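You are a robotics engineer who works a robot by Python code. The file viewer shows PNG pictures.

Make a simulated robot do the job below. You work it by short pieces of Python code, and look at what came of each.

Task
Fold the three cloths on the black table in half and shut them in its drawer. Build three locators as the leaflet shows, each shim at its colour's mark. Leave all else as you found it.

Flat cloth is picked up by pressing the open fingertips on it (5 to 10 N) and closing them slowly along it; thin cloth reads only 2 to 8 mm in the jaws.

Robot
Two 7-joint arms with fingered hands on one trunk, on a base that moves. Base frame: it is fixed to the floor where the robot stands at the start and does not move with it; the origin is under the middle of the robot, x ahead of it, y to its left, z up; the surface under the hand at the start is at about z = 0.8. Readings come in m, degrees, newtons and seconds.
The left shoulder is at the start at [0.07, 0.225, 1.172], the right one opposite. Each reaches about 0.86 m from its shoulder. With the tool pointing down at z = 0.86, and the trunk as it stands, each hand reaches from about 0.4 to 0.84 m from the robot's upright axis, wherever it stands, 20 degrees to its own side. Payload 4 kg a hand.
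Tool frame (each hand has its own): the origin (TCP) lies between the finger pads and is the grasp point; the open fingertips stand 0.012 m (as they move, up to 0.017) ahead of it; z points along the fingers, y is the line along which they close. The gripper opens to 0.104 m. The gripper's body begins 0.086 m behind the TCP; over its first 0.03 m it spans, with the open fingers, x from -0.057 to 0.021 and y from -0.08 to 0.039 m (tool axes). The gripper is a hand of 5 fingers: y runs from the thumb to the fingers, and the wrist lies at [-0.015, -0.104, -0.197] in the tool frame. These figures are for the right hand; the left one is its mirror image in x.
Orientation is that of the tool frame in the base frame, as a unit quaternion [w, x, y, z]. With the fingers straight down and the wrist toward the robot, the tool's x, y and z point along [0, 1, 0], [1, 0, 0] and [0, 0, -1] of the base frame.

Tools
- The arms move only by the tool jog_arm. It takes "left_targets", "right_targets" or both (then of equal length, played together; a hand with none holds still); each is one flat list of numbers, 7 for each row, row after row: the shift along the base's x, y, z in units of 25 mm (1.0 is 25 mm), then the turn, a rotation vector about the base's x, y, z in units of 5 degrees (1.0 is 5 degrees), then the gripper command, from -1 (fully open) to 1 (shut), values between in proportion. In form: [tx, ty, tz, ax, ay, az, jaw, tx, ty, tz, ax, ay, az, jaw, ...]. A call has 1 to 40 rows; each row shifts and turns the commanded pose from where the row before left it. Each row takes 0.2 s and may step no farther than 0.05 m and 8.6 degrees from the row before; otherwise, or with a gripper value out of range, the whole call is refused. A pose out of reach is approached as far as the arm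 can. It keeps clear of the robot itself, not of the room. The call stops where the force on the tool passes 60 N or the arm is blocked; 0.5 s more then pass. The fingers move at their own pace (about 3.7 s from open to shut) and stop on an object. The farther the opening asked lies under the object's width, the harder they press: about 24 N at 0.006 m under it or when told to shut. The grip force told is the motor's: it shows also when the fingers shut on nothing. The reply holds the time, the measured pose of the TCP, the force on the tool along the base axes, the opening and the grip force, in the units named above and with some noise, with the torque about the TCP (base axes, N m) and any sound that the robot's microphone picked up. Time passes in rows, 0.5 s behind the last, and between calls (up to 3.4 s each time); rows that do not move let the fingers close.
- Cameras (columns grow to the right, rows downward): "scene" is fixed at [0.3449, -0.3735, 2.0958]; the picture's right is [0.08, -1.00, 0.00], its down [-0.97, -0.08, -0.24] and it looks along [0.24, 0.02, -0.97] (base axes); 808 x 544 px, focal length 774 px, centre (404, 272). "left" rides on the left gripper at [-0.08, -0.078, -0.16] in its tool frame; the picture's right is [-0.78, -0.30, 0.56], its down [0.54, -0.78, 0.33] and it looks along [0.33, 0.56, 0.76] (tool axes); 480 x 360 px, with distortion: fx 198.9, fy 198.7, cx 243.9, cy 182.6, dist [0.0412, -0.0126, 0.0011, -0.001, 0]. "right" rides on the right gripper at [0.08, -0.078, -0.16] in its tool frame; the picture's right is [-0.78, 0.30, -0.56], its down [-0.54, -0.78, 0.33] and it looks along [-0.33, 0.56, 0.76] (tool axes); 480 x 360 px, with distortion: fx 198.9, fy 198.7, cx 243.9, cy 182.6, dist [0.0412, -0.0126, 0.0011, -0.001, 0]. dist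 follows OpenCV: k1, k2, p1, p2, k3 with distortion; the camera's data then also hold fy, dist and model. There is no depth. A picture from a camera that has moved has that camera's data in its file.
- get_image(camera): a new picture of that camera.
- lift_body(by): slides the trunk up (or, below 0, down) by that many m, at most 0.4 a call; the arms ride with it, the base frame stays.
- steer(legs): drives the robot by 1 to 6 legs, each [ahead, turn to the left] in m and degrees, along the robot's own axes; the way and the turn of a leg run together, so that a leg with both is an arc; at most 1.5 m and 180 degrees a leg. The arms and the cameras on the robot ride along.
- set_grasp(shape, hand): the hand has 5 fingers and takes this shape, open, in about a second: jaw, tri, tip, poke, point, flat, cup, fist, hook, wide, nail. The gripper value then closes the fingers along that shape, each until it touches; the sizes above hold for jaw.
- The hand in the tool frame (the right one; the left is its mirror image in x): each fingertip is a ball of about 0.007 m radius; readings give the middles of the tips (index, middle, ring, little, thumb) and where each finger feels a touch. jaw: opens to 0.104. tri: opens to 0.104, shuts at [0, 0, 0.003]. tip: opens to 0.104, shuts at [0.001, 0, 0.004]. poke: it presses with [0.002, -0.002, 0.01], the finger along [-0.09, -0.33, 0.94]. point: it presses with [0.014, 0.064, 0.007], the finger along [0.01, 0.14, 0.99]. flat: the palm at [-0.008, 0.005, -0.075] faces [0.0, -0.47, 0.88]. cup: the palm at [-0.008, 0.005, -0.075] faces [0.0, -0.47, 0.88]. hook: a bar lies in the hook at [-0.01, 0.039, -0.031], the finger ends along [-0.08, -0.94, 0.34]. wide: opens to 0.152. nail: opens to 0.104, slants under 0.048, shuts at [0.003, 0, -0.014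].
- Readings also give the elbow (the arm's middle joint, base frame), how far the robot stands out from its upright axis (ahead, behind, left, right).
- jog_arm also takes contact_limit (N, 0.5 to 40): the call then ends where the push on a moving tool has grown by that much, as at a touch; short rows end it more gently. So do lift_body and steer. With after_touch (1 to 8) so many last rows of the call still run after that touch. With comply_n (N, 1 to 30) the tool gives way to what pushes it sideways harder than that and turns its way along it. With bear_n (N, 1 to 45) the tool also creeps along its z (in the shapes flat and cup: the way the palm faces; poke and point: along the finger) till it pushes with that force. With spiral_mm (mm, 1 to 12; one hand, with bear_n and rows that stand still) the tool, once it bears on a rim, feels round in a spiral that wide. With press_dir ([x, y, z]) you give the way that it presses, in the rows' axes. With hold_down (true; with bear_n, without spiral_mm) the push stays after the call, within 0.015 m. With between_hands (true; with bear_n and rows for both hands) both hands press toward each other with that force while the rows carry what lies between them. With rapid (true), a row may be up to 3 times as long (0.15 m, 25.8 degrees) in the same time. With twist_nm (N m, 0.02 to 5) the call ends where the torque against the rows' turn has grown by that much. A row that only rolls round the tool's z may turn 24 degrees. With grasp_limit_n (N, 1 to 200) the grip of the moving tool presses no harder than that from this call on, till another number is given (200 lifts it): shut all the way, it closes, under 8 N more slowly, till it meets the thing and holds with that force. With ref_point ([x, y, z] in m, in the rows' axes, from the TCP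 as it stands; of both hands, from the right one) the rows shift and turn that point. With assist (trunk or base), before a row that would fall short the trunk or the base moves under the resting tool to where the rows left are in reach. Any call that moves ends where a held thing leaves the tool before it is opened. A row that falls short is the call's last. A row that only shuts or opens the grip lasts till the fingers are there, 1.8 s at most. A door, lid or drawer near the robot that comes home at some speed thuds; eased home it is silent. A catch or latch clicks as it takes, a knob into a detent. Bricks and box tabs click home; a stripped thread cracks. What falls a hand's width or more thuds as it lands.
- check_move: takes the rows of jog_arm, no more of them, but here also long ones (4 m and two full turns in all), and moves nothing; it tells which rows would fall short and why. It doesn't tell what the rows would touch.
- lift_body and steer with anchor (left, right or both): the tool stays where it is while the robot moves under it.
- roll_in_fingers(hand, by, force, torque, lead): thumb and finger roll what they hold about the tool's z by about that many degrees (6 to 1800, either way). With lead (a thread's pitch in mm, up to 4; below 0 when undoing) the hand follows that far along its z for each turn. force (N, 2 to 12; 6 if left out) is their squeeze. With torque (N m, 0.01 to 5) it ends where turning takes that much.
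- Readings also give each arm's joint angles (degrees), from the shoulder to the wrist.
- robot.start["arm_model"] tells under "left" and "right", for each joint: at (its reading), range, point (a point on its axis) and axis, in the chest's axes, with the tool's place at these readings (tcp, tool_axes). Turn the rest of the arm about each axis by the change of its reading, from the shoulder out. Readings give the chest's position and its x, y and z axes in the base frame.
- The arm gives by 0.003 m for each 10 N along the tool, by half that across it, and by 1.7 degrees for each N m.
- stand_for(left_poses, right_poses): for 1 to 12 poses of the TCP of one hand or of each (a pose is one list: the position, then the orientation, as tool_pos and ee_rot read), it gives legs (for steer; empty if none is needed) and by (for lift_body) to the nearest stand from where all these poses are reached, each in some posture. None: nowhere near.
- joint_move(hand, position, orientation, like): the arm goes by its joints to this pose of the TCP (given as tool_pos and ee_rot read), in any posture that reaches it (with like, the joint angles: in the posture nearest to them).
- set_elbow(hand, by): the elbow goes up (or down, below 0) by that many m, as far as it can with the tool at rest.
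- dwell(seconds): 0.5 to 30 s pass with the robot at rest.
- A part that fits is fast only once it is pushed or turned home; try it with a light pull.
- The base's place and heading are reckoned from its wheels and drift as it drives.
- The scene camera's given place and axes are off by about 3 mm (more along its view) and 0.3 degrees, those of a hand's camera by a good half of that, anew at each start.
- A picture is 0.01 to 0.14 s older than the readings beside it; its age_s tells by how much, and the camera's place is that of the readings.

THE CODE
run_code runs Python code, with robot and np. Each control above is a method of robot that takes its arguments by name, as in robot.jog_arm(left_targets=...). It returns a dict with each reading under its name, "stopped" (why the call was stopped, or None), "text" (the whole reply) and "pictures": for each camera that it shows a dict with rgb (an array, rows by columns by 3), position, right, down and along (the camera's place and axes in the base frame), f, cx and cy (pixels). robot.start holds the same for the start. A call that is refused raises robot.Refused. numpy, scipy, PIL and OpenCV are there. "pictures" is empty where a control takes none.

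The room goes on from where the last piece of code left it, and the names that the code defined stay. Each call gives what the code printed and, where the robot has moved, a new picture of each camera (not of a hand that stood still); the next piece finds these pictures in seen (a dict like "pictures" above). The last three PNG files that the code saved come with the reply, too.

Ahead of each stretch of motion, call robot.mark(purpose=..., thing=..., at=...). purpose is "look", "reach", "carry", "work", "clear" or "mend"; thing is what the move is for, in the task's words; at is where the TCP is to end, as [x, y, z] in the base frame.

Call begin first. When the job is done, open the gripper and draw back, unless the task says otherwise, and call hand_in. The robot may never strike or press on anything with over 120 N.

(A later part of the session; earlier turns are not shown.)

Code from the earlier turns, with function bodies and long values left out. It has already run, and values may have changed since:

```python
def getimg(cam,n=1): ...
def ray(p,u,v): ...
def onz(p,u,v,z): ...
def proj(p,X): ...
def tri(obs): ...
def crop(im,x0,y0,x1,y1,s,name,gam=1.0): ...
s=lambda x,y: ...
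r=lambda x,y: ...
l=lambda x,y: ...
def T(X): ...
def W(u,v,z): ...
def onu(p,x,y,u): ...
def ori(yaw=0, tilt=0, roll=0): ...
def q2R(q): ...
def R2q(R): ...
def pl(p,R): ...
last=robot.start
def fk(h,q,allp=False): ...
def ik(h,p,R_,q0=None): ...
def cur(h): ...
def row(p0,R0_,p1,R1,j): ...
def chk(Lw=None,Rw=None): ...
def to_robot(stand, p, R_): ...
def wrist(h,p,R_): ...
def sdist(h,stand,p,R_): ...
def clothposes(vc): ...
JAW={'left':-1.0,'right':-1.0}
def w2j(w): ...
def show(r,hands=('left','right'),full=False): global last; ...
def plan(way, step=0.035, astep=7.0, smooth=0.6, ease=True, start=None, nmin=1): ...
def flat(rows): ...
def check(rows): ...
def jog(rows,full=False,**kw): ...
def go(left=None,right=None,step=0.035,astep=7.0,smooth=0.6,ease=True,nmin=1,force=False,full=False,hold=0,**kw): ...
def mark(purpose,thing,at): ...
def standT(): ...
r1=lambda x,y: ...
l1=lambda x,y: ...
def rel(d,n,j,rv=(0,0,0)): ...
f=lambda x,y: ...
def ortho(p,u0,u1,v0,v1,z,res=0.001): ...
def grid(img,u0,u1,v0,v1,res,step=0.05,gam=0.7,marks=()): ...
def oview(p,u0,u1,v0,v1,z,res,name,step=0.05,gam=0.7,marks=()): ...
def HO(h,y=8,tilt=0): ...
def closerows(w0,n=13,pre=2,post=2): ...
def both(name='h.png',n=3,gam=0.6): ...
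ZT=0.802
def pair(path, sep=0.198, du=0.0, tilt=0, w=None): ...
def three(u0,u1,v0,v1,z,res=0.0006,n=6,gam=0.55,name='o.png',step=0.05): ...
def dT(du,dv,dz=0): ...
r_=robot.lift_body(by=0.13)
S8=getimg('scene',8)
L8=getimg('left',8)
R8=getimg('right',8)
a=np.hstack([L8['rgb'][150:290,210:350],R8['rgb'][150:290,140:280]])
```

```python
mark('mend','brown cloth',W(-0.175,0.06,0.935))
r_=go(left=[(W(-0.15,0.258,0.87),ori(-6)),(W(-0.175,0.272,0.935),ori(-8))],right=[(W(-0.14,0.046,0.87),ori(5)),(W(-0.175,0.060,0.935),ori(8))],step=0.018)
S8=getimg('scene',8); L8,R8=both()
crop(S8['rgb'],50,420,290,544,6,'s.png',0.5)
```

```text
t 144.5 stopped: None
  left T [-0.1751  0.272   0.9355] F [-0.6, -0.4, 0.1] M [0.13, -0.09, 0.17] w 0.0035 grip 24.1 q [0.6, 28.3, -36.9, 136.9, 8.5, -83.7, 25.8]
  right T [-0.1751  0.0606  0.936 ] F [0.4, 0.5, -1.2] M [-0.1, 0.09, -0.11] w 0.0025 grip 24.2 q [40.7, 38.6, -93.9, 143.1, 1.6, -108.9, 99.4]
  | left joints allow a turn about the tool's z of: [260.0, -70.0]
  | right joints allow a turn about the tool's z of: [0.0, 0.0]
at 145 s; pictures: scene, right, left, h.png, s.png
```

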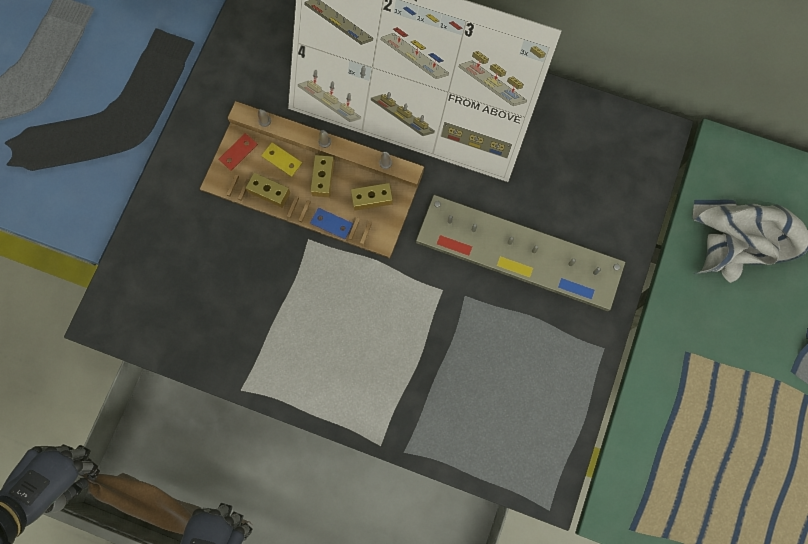

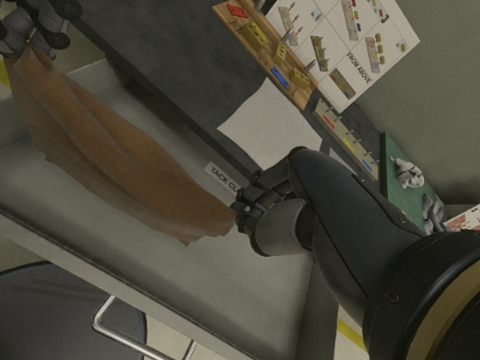

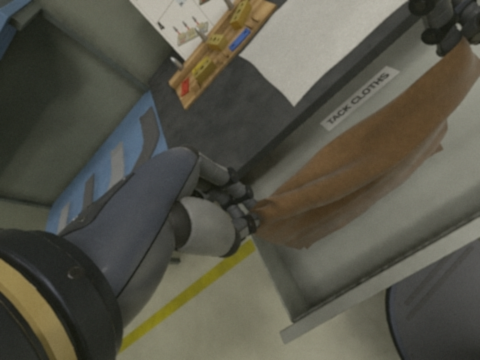

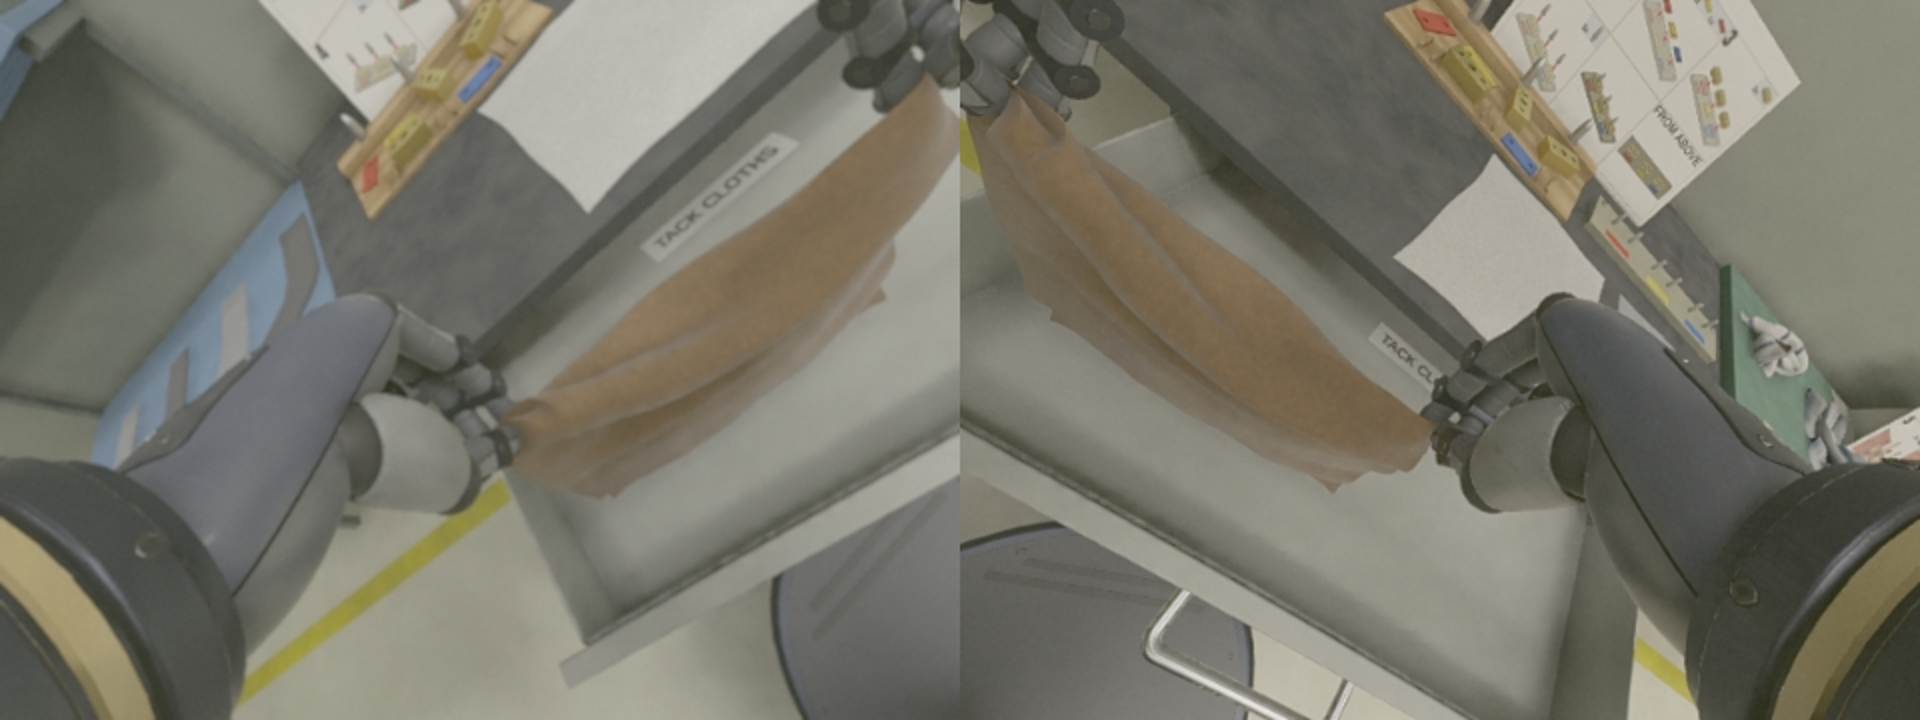

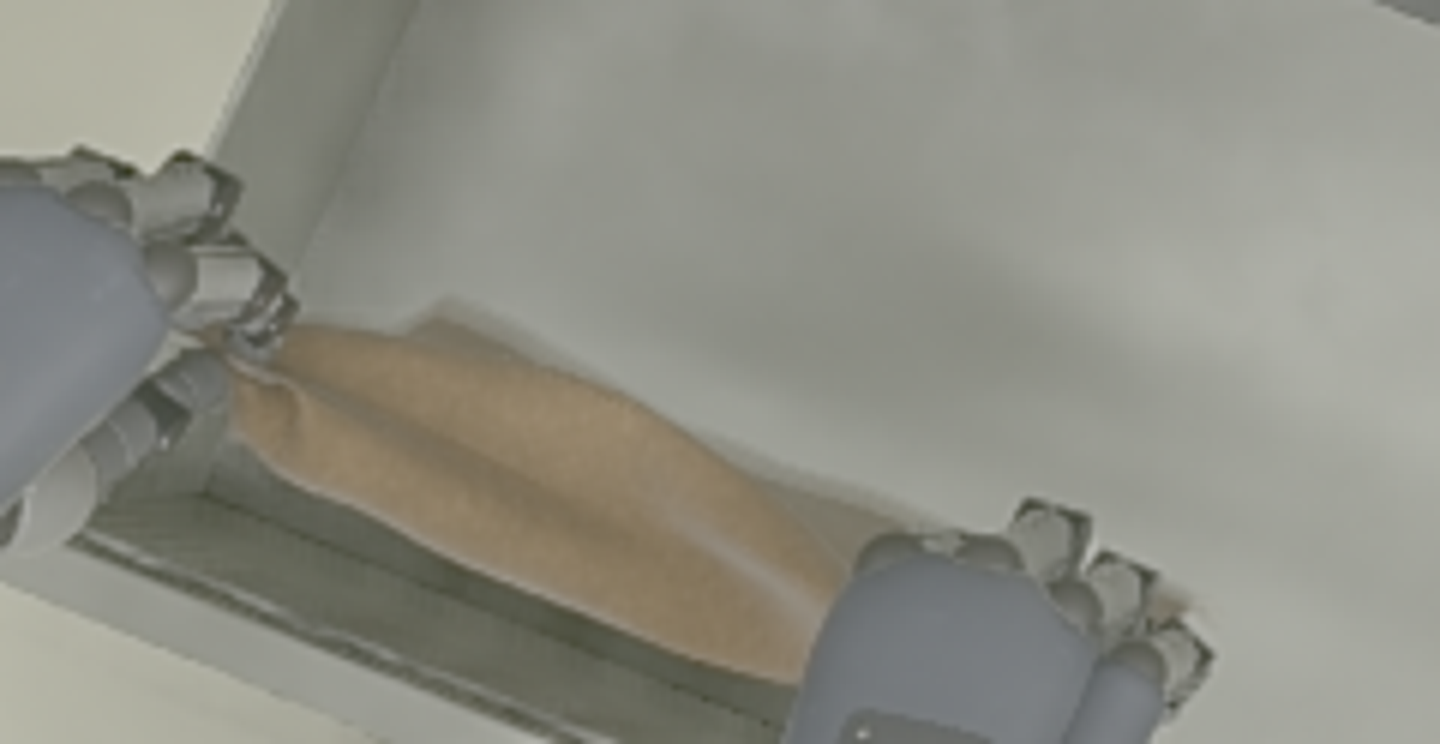

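```python
S8=getimg('scene',3); L8=getimg('left',2); R8=getimg('right',2)
def stretch(a,lo=1,hi=99):
    l_,h_=np.percentile(a,[lo,hi]); return np.clip((a-l_)/(h_-l_),0,1)*255
crop(stretch(R8['rgb'][0:270,0:270]),0,0,270,270,4.5,'r.png',0.8)
crop(stretch(L8['rgb'][0:270,210:480]),0,0,270,270,4.5,'l.png',0.8)
crop(stretch(S8['rgb'][440:544,70:260]),0,0,190,104,8,'s.png',0.8)
```

```text
at 145 s; pictures: r.png, l.png, s.png
```

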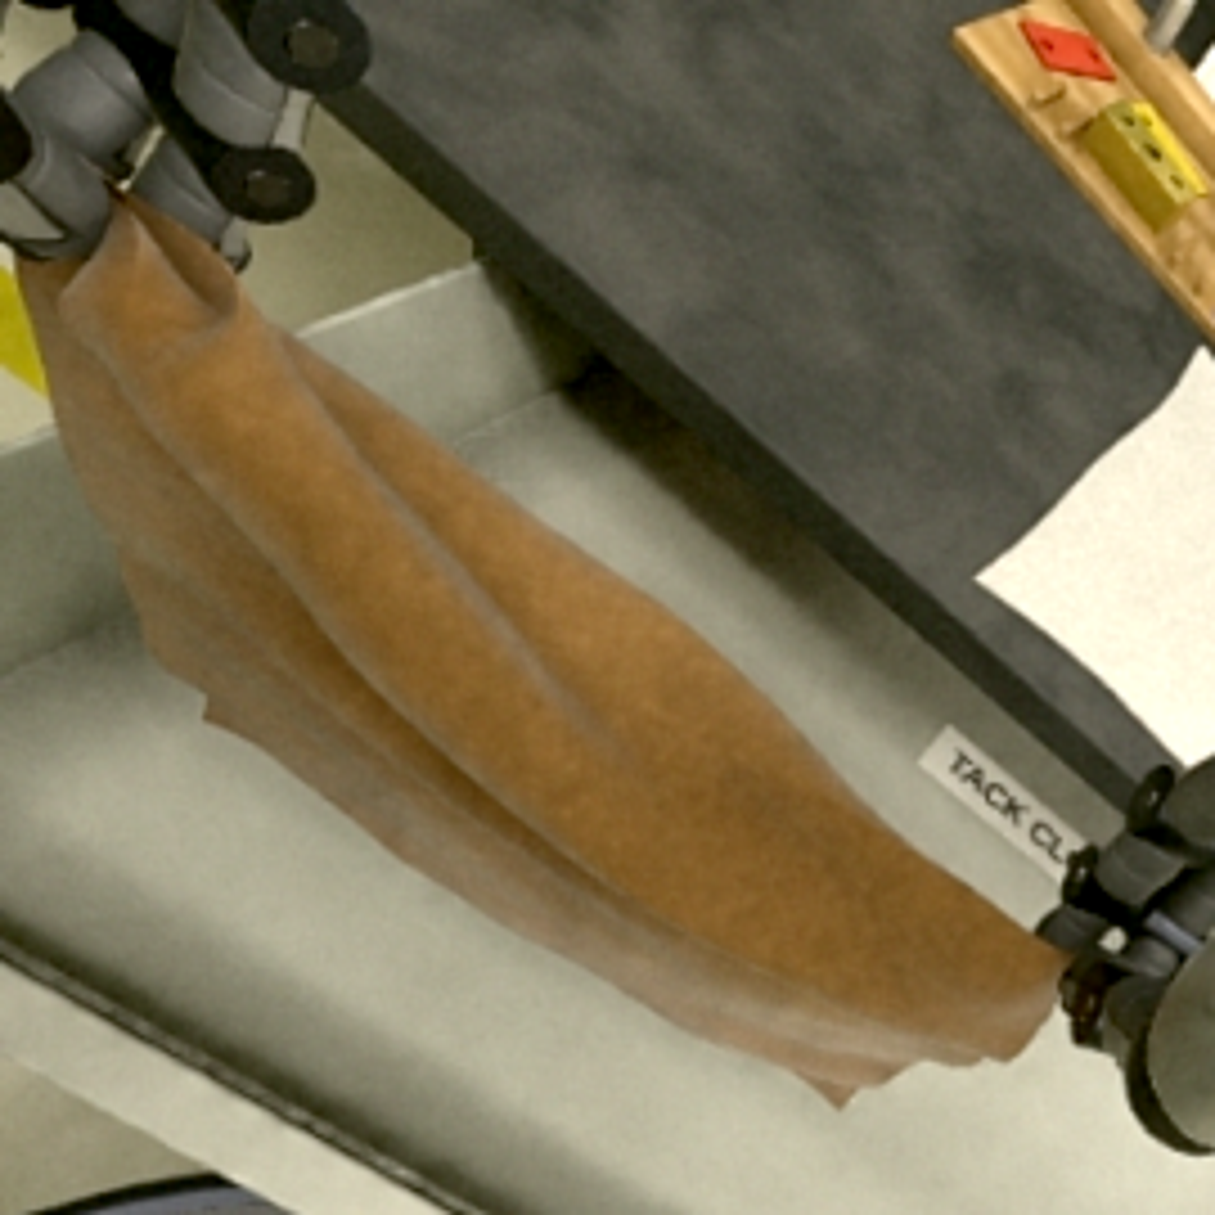

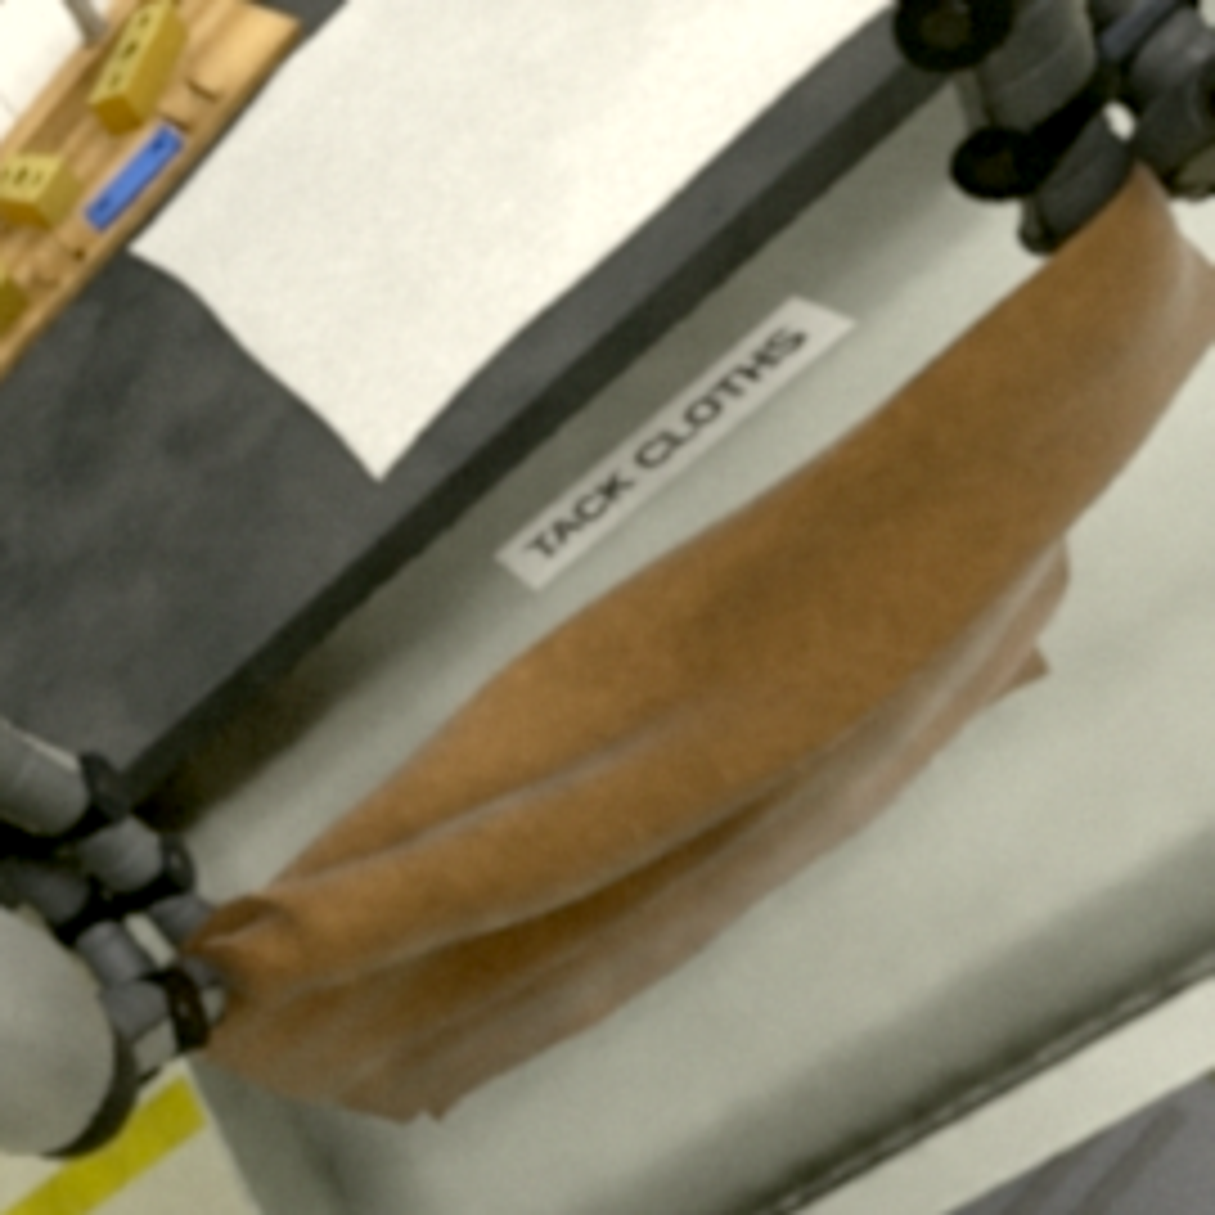

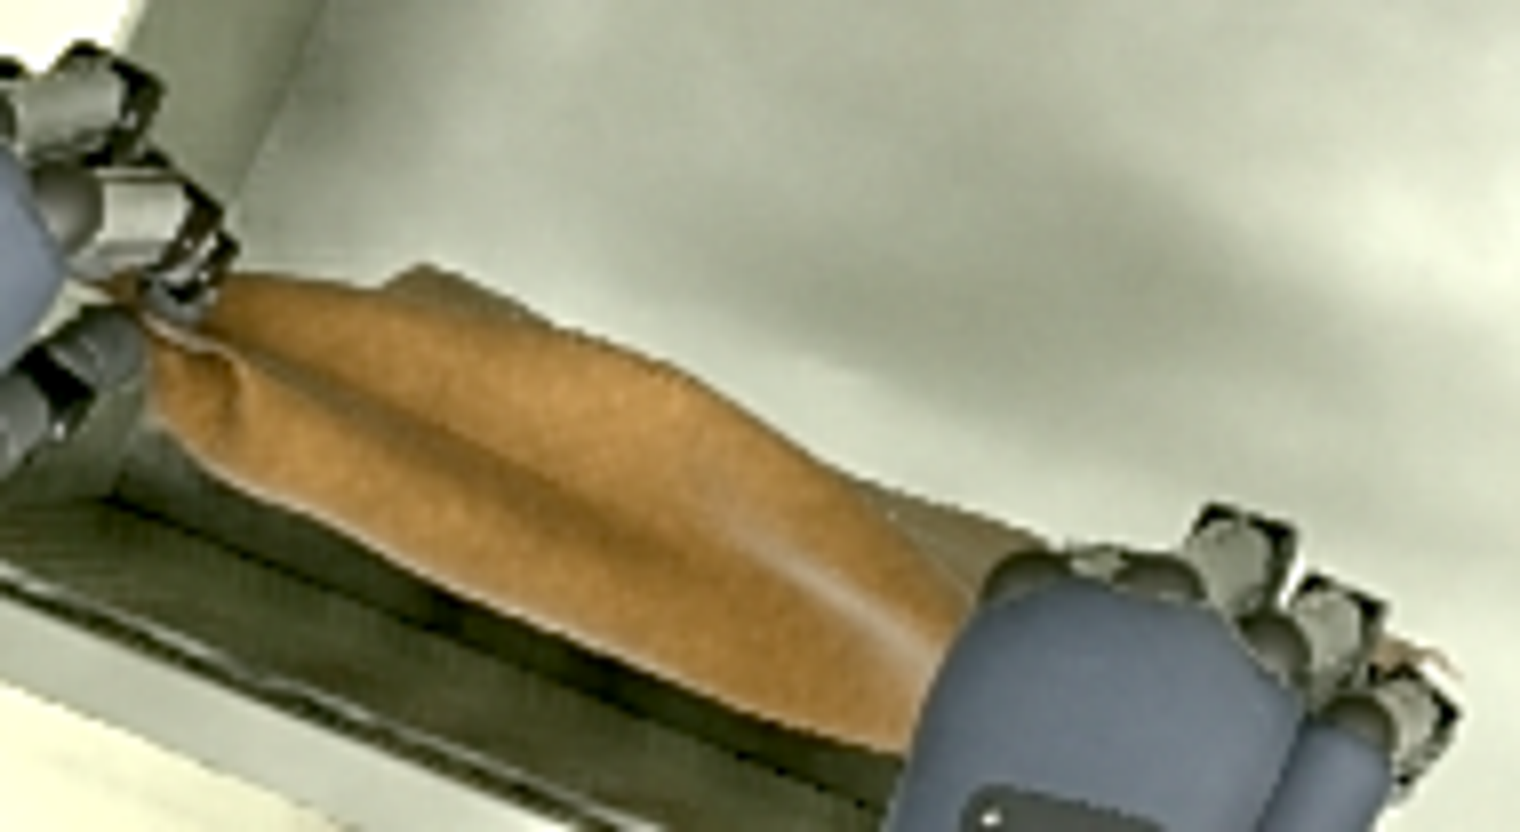

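```python
for k,v in {'R':[(R8,843/4.5,1105/4.5),(L8,1048/4.5+210,668/4.5)],'L':[(R8,205/4.5,718/4.5),(L8,441/4.5+210,1117/4.5)]}.items():
    X,e=tri(v); print(k,T(X),e)
mark('work','brown cloth',W(-0.2,0.06,0.80))
r_=go(**pair([(-0.062,0.166,0.945)],sep=0.212),step=0.016,hold=3)
r_=go(**pair([(-0.072,0.166,0.92),(-0.115,0.166,0.885),(-0.16,0.166,0.848),(-0.2,0.166,0.805)],sep=0.212),step=0.012,smooth=0.8)
S7,L7,R7=three(-0.27,0.03,-0.02,0.35,0.658)
_=both()
```

```text
R [-0.1683  0.0403  0.7346] [0.000621552057461969, 0.00062155205746202]
L [-0.1742  0.2884  0.7093] [0.00019562644739823672, 0.00019562644739811241]
t 147.6 stopped: None
  left T [-0.062   0.2719  0.9451] F [-1.2, 0.2, -0.9] M [0.05, -0.21, 0.11] w 0.0035 grip 23.6 q [18.0, 18.3, -36.4, 118.1, 14.6, -85.1, 20.8]
  right T [-0.062   0.0596  0.945 ] F [0.1, 1.9, -1.0] M [-0.51, 0.23, -0.29] w 0.0025 grip 23.9 q [49.2, 45.9, -82.9, 132.0, 17.0, -92.0, 90.3]
  | left_mean force: [-1.13, 0.09, -0.98]
  | right_mean force: [0.08, 1.87, -0.76]
  | left joints allow a turn about the tool's z of: [220.0, -70.0]
  | right joints allow a turn about the tool's z of: [70.0, -260.0]
t 151.9 stopped: None
  left T [-0.2003  0.2726  0.8043] F [-0.8, -0.3, -0.6] M [0.13, -0.23, 0.15] w 0.0035 grip 24.0 q [-11.0, 30.2, -39.7, 119.7, -1.3, -57.5, 27.9]
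  right T [-0.2002  0.0605  0.8051] F [0.0, -0.2, 0.0] M [0.01, 0.13, 0.16] w 0.0025 grip 24.4 q [29.2, 36.9, -101.4, 123.0, -13.5, -92.4, 106.2]
  | left joints allow a turn about the tool's z of: [270.0, -60.0]
  | right joints allow a turn about the tool's z of: [80.0, -100.0]
at 152 s; pictures: scene, right, left, o.png, h.png
```

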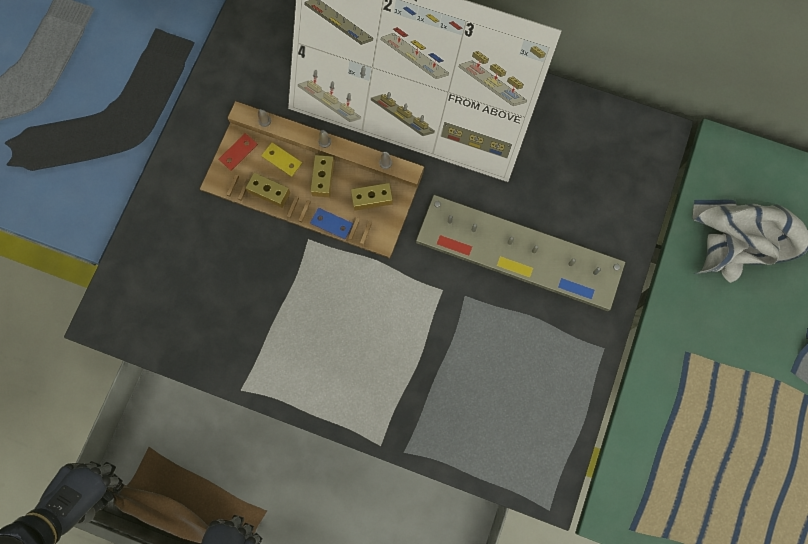

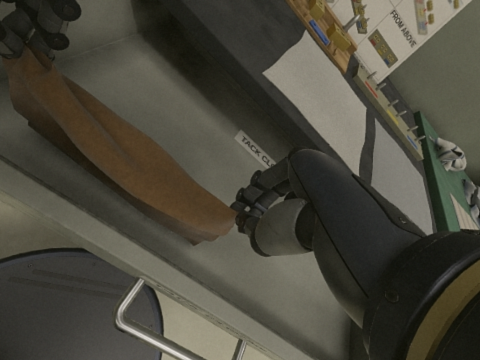

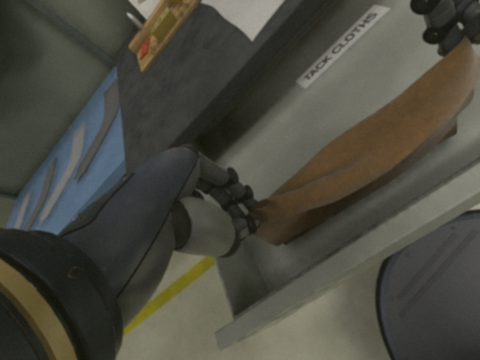

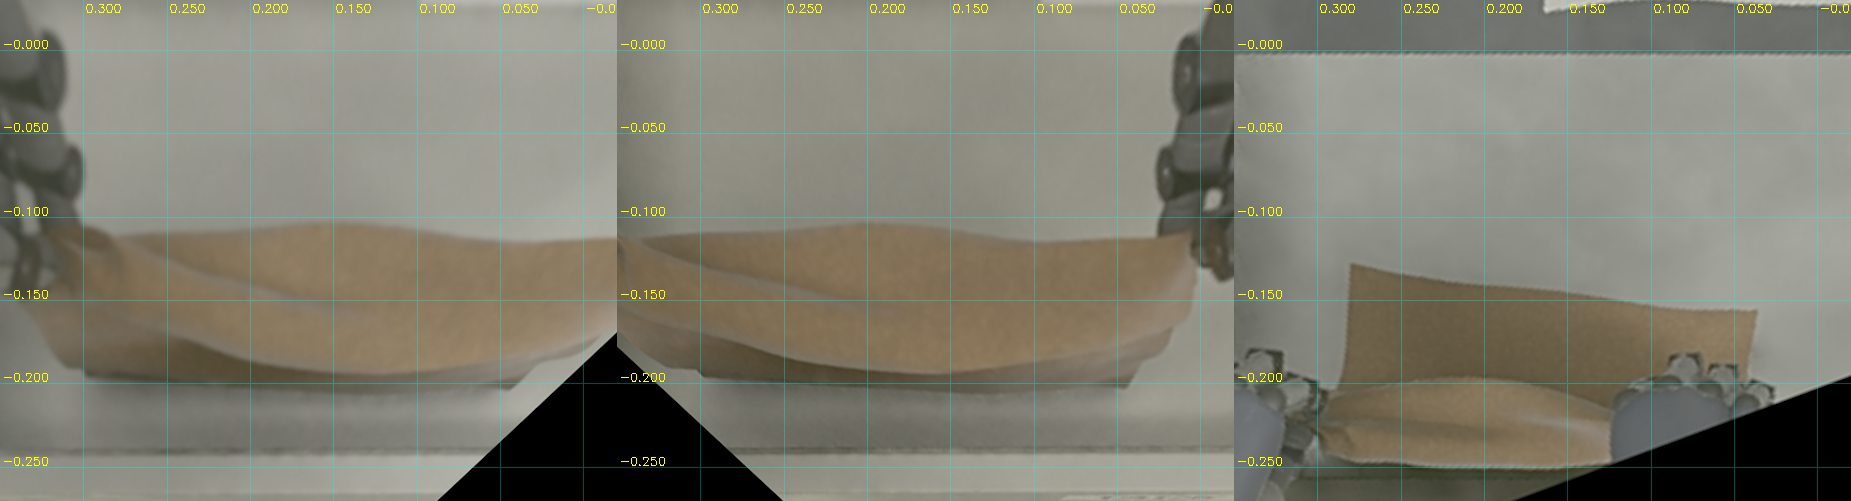

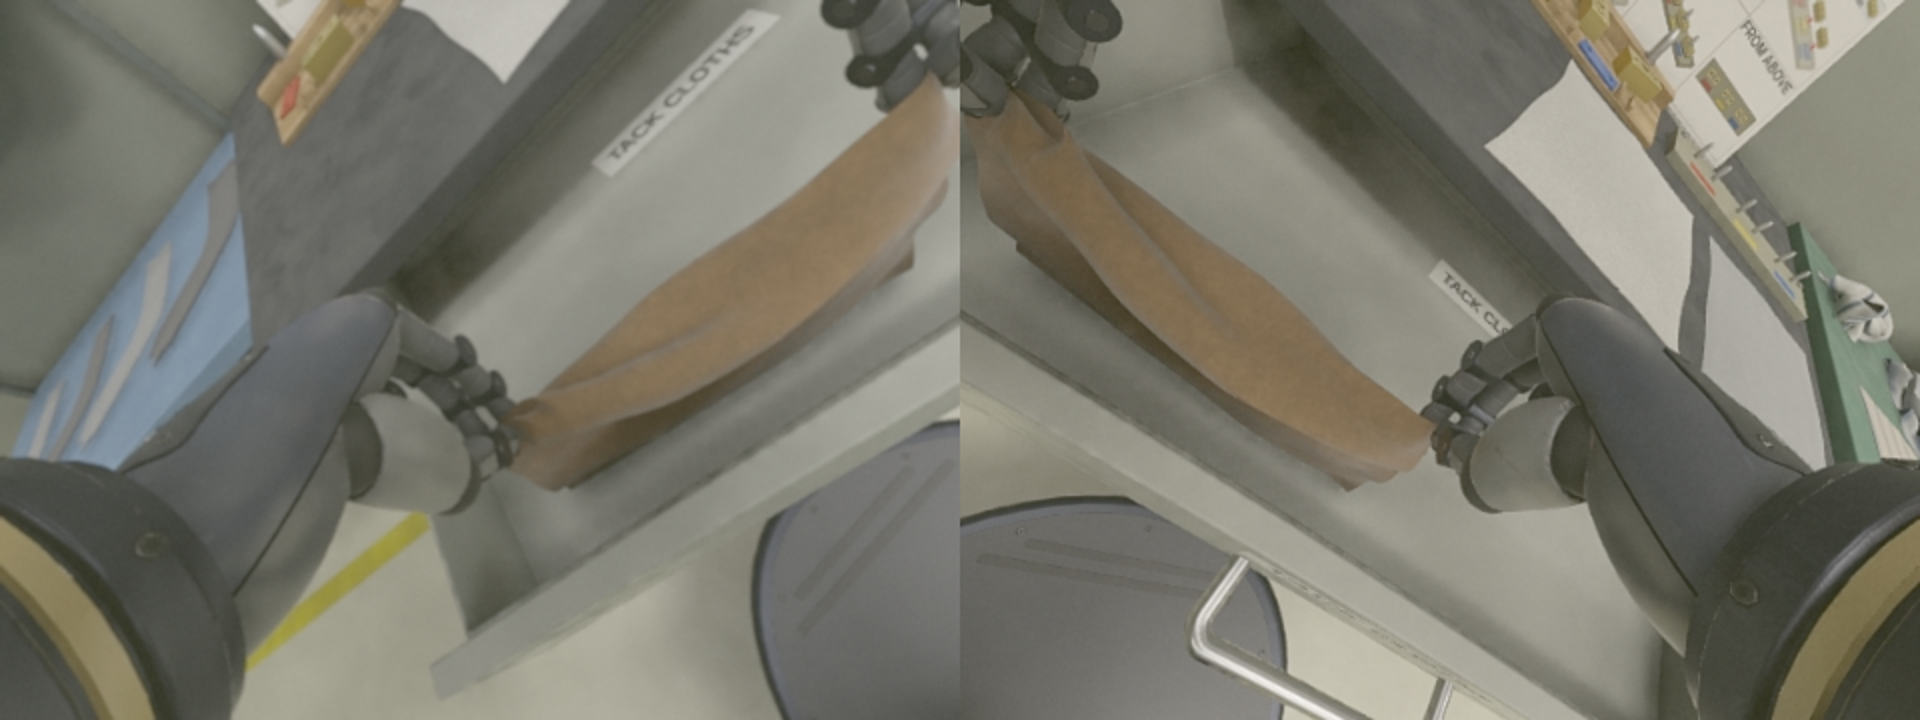

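```python
r_=go(**pair([(-0.205,0.166,0.775),(-0.18,0.166,0.755),(-0.15,0.166,0.735)],sep=0.212),step=0.012,smooth=0.8)
S7,L7,R7=three(-0.27,0.03,-0.02,0.35,0.658)
_=both()
crop(stretch(R7['rgb'][0:330,0:300]),0,0,300,330,4,'r.png',0.8)
```

```text
t 154.5 stopped: None
  left T [-0.1492  0.2717  0.7359] F [-1.3, 0.8, -0.1] M [-0.01, -0.11, 0.14] w 0.0035 grip 23.9 q [-3.4, 23.5, -41.4, 100.5, 0.0, -47.6, 25.7]
  right T [-0.1501  0.0595  0.7349] F [-1.0, -0.2, -0.1] M [-0.01, 0.06, 0.07] w 0.0025 grip 24.3 q [30.0, 35.3, -99.8, 106.6, -11.8, -77.9, 107.5]
  | left joints allow a turn about the tool's z of: [230.0, -50.0]
  | right joints allow a turn about the tool's z of: [90.0, -350.0]
at 155 s; pictures: scene, right, left, o.png, h.png, r.png
```

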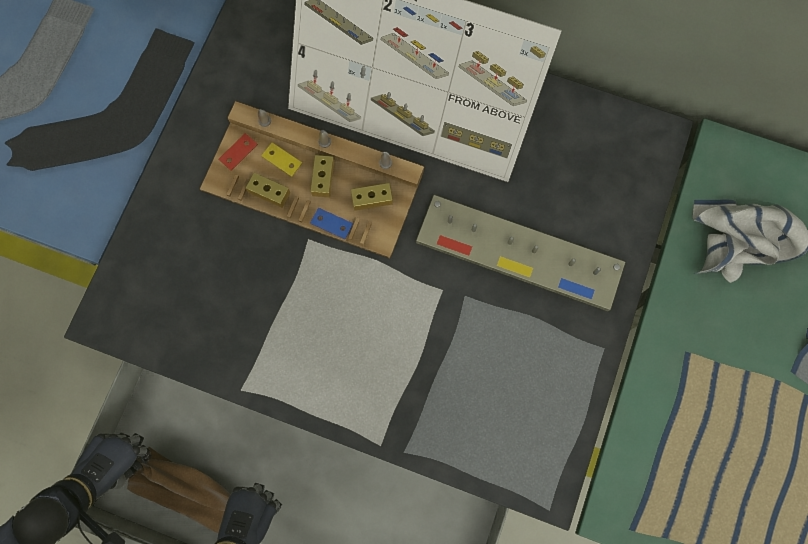

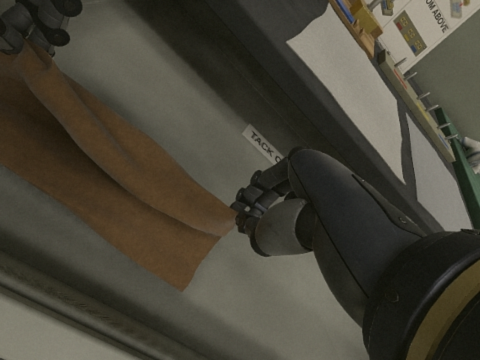

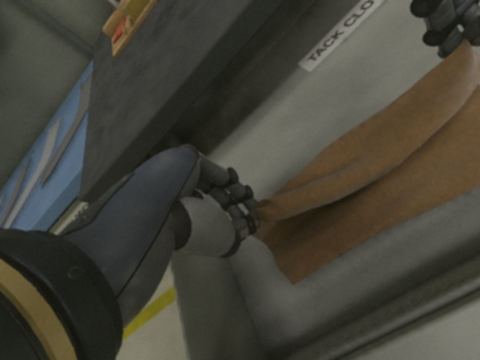

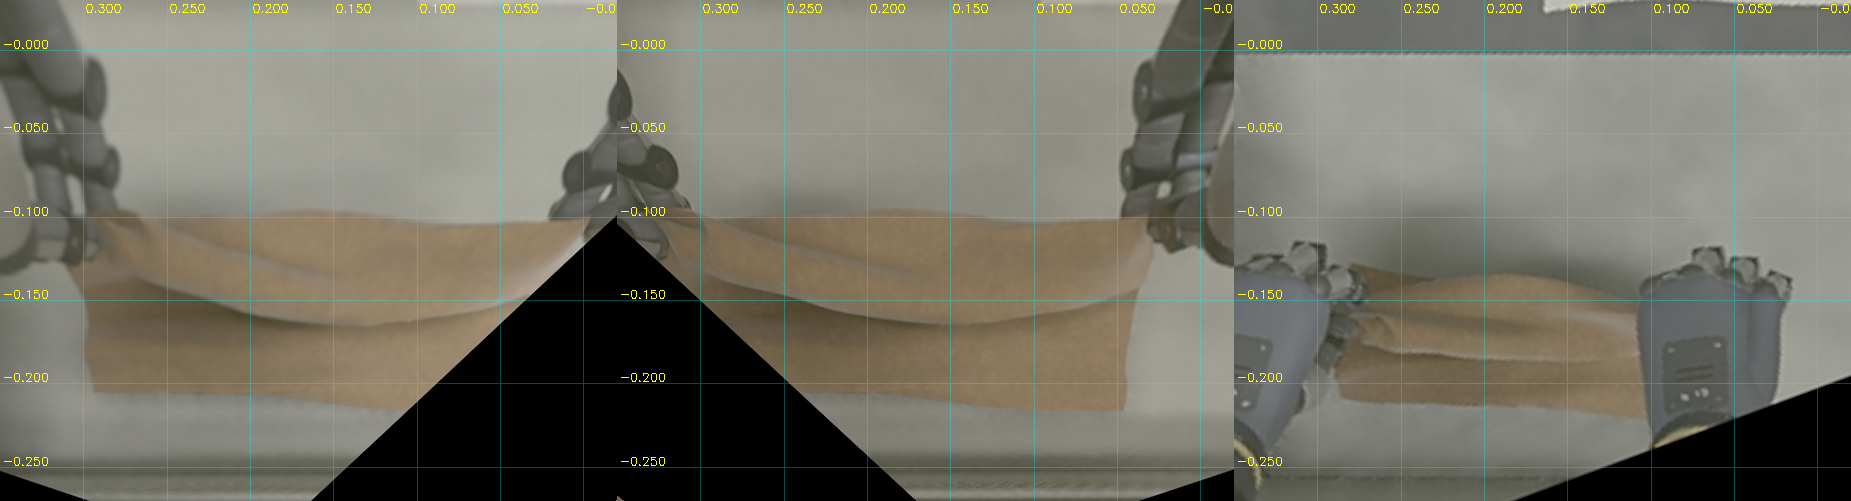

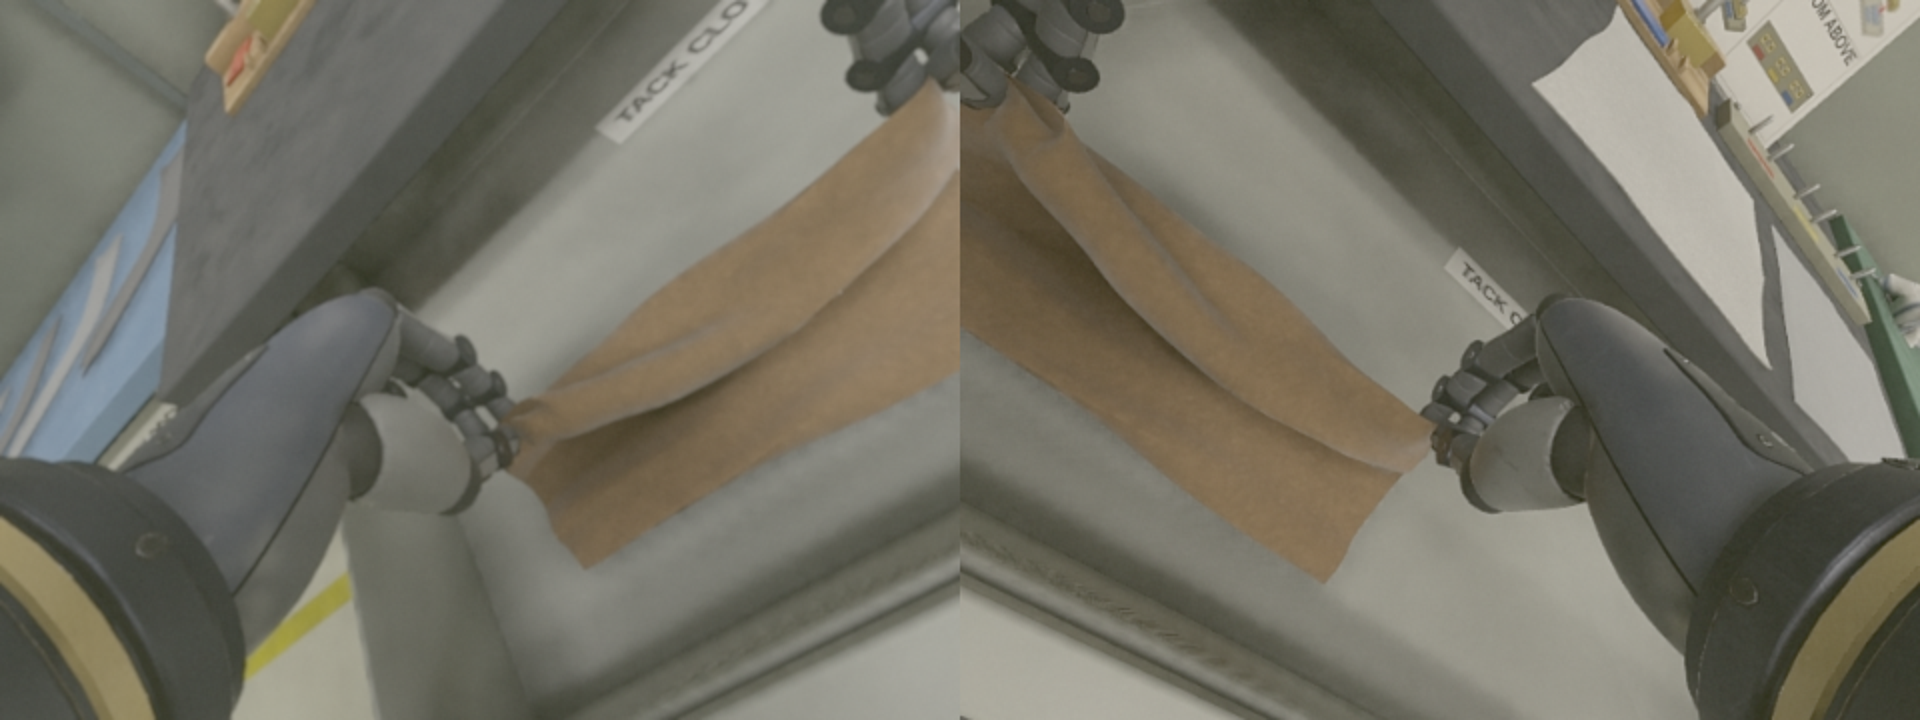

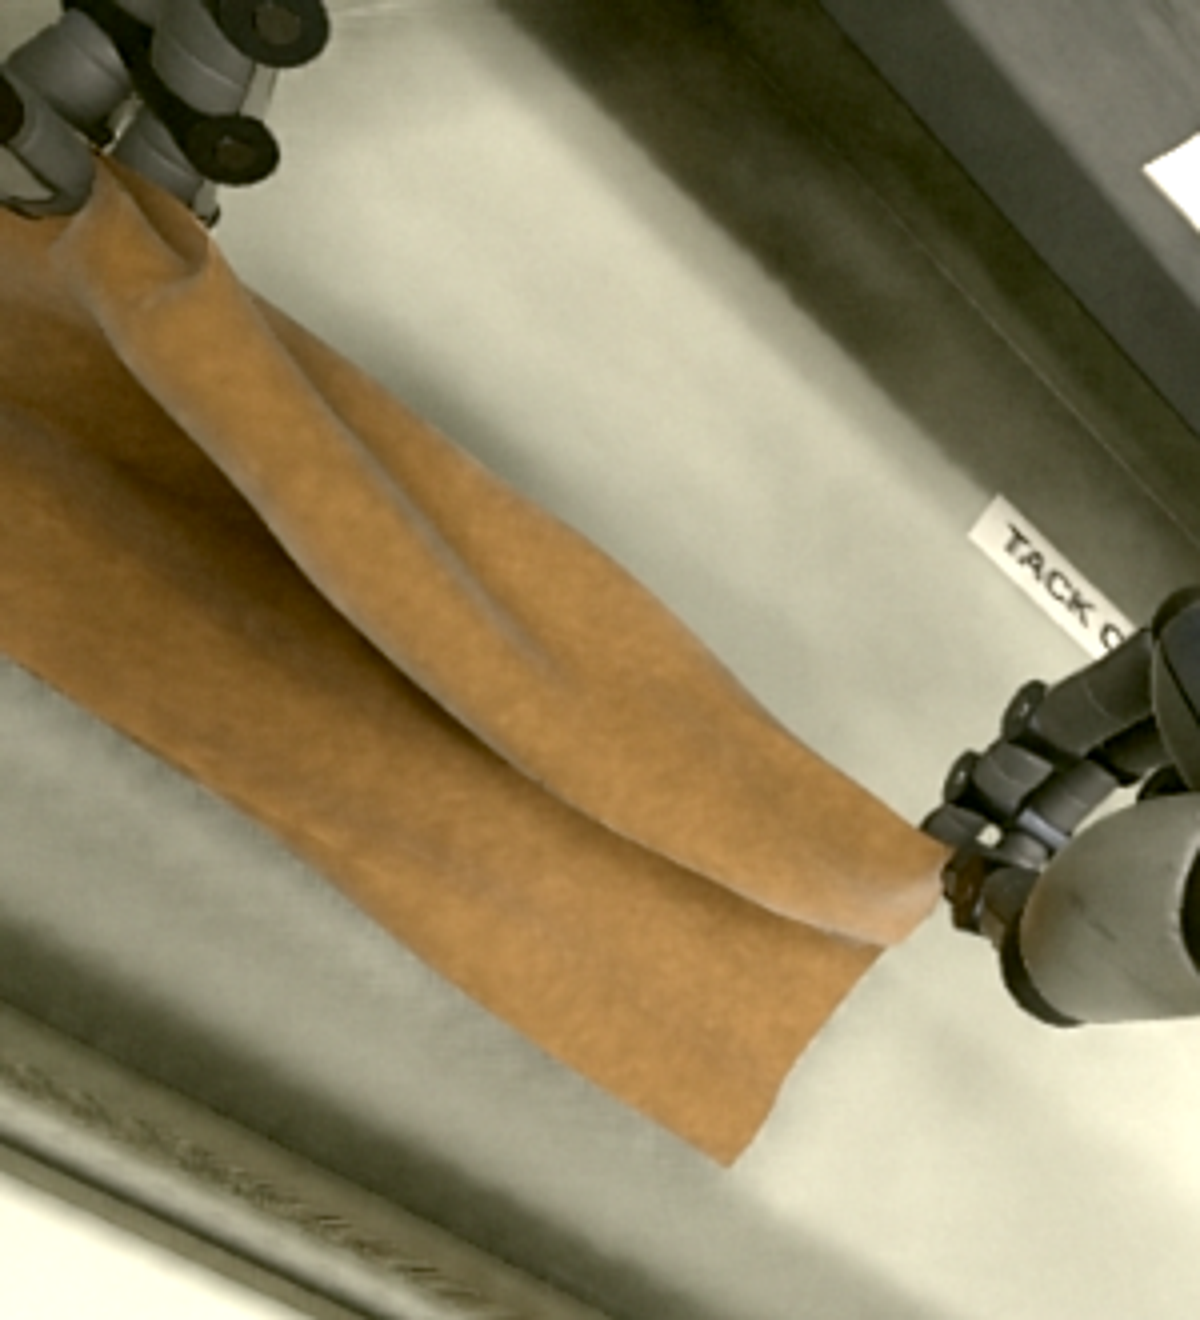

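```python
mark('mend','brown cloth',W(0.0,0.18,0.83))
way=pair([(-0.165,0.166,0.80),(-0.14,0.18,0.90),(-0.05,0.24,1.02),(0.03,0.275,1.05),(0.17,0.285,1.05)],sep=0.212)
r_=go(**way,step=0.028,smooth=0.8,hold=2)
r_=go(**pair([(0.16,0.285,1.02),(0.07,0.285,0.945),(-0.005,0.285,0.875),(-0.002,0.285,0.835)],sep=0.212),step=0.016,smooth=0.7)
S7,L7,R7=three(-0.12,0.33,0.1,0.47,ZT)
_=both()
```

```text
t 159.7 stopped: None
  left T [0.1696 0.3906 1.0493] F [-0.1, -1.0, -0.7] M [0.08, -0.02, 0.1] w 0.0035 grip 23.6 q [58.7, 10.5, -30.6, 62.1, 34.7, -74.4, -1.3]
  right T [0.1702 0.1792 1.0502] F [-1.6, 0.9, -1.6] M [-0.12, -0.09, -0.2] w 0.0025 grip 24.2 q [69.7, 21.2, -68.5, 80.8, 36.6, -81.8, 61.3]
  | left_mean force: [-0.14, -0.84, -0.58]
  | right_mean force: [-1.54, 0.64, -1.36]
  | left joints allow a turn about the tool's z of: [50.0, -90.0]
  | right joints allow a turn about the tool's z of: [80.0, -110.0]
t 164.3 stopped: None
  left T [-0.0023  0.3915  0.8354] F [-0.5, -0.9, -0.9] M [0.16, -0.09, 0.11] w 0.0035 grip 23.9 q [19.5, 24.5, -30.3, 89.9, 27.8, -58.1, 4.7]
  right T [-0.0024  0.1796  0.8345] F [0.8, 0.7, 0.6] M [-0.11, 0.29, 0.01] w 0.0025 grip 23.9 q [45.1, 22.2, -83.4, 95.2, 10.6, -78.7, 87.0]
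  | left joints allow a turn about the tool's z of: [120.0, -90.0]
  | right joints allow a turn about the tool's z of: [120.0, -70.0]
at 165 s; pictures: scene, right, left, o.png, h.png
```

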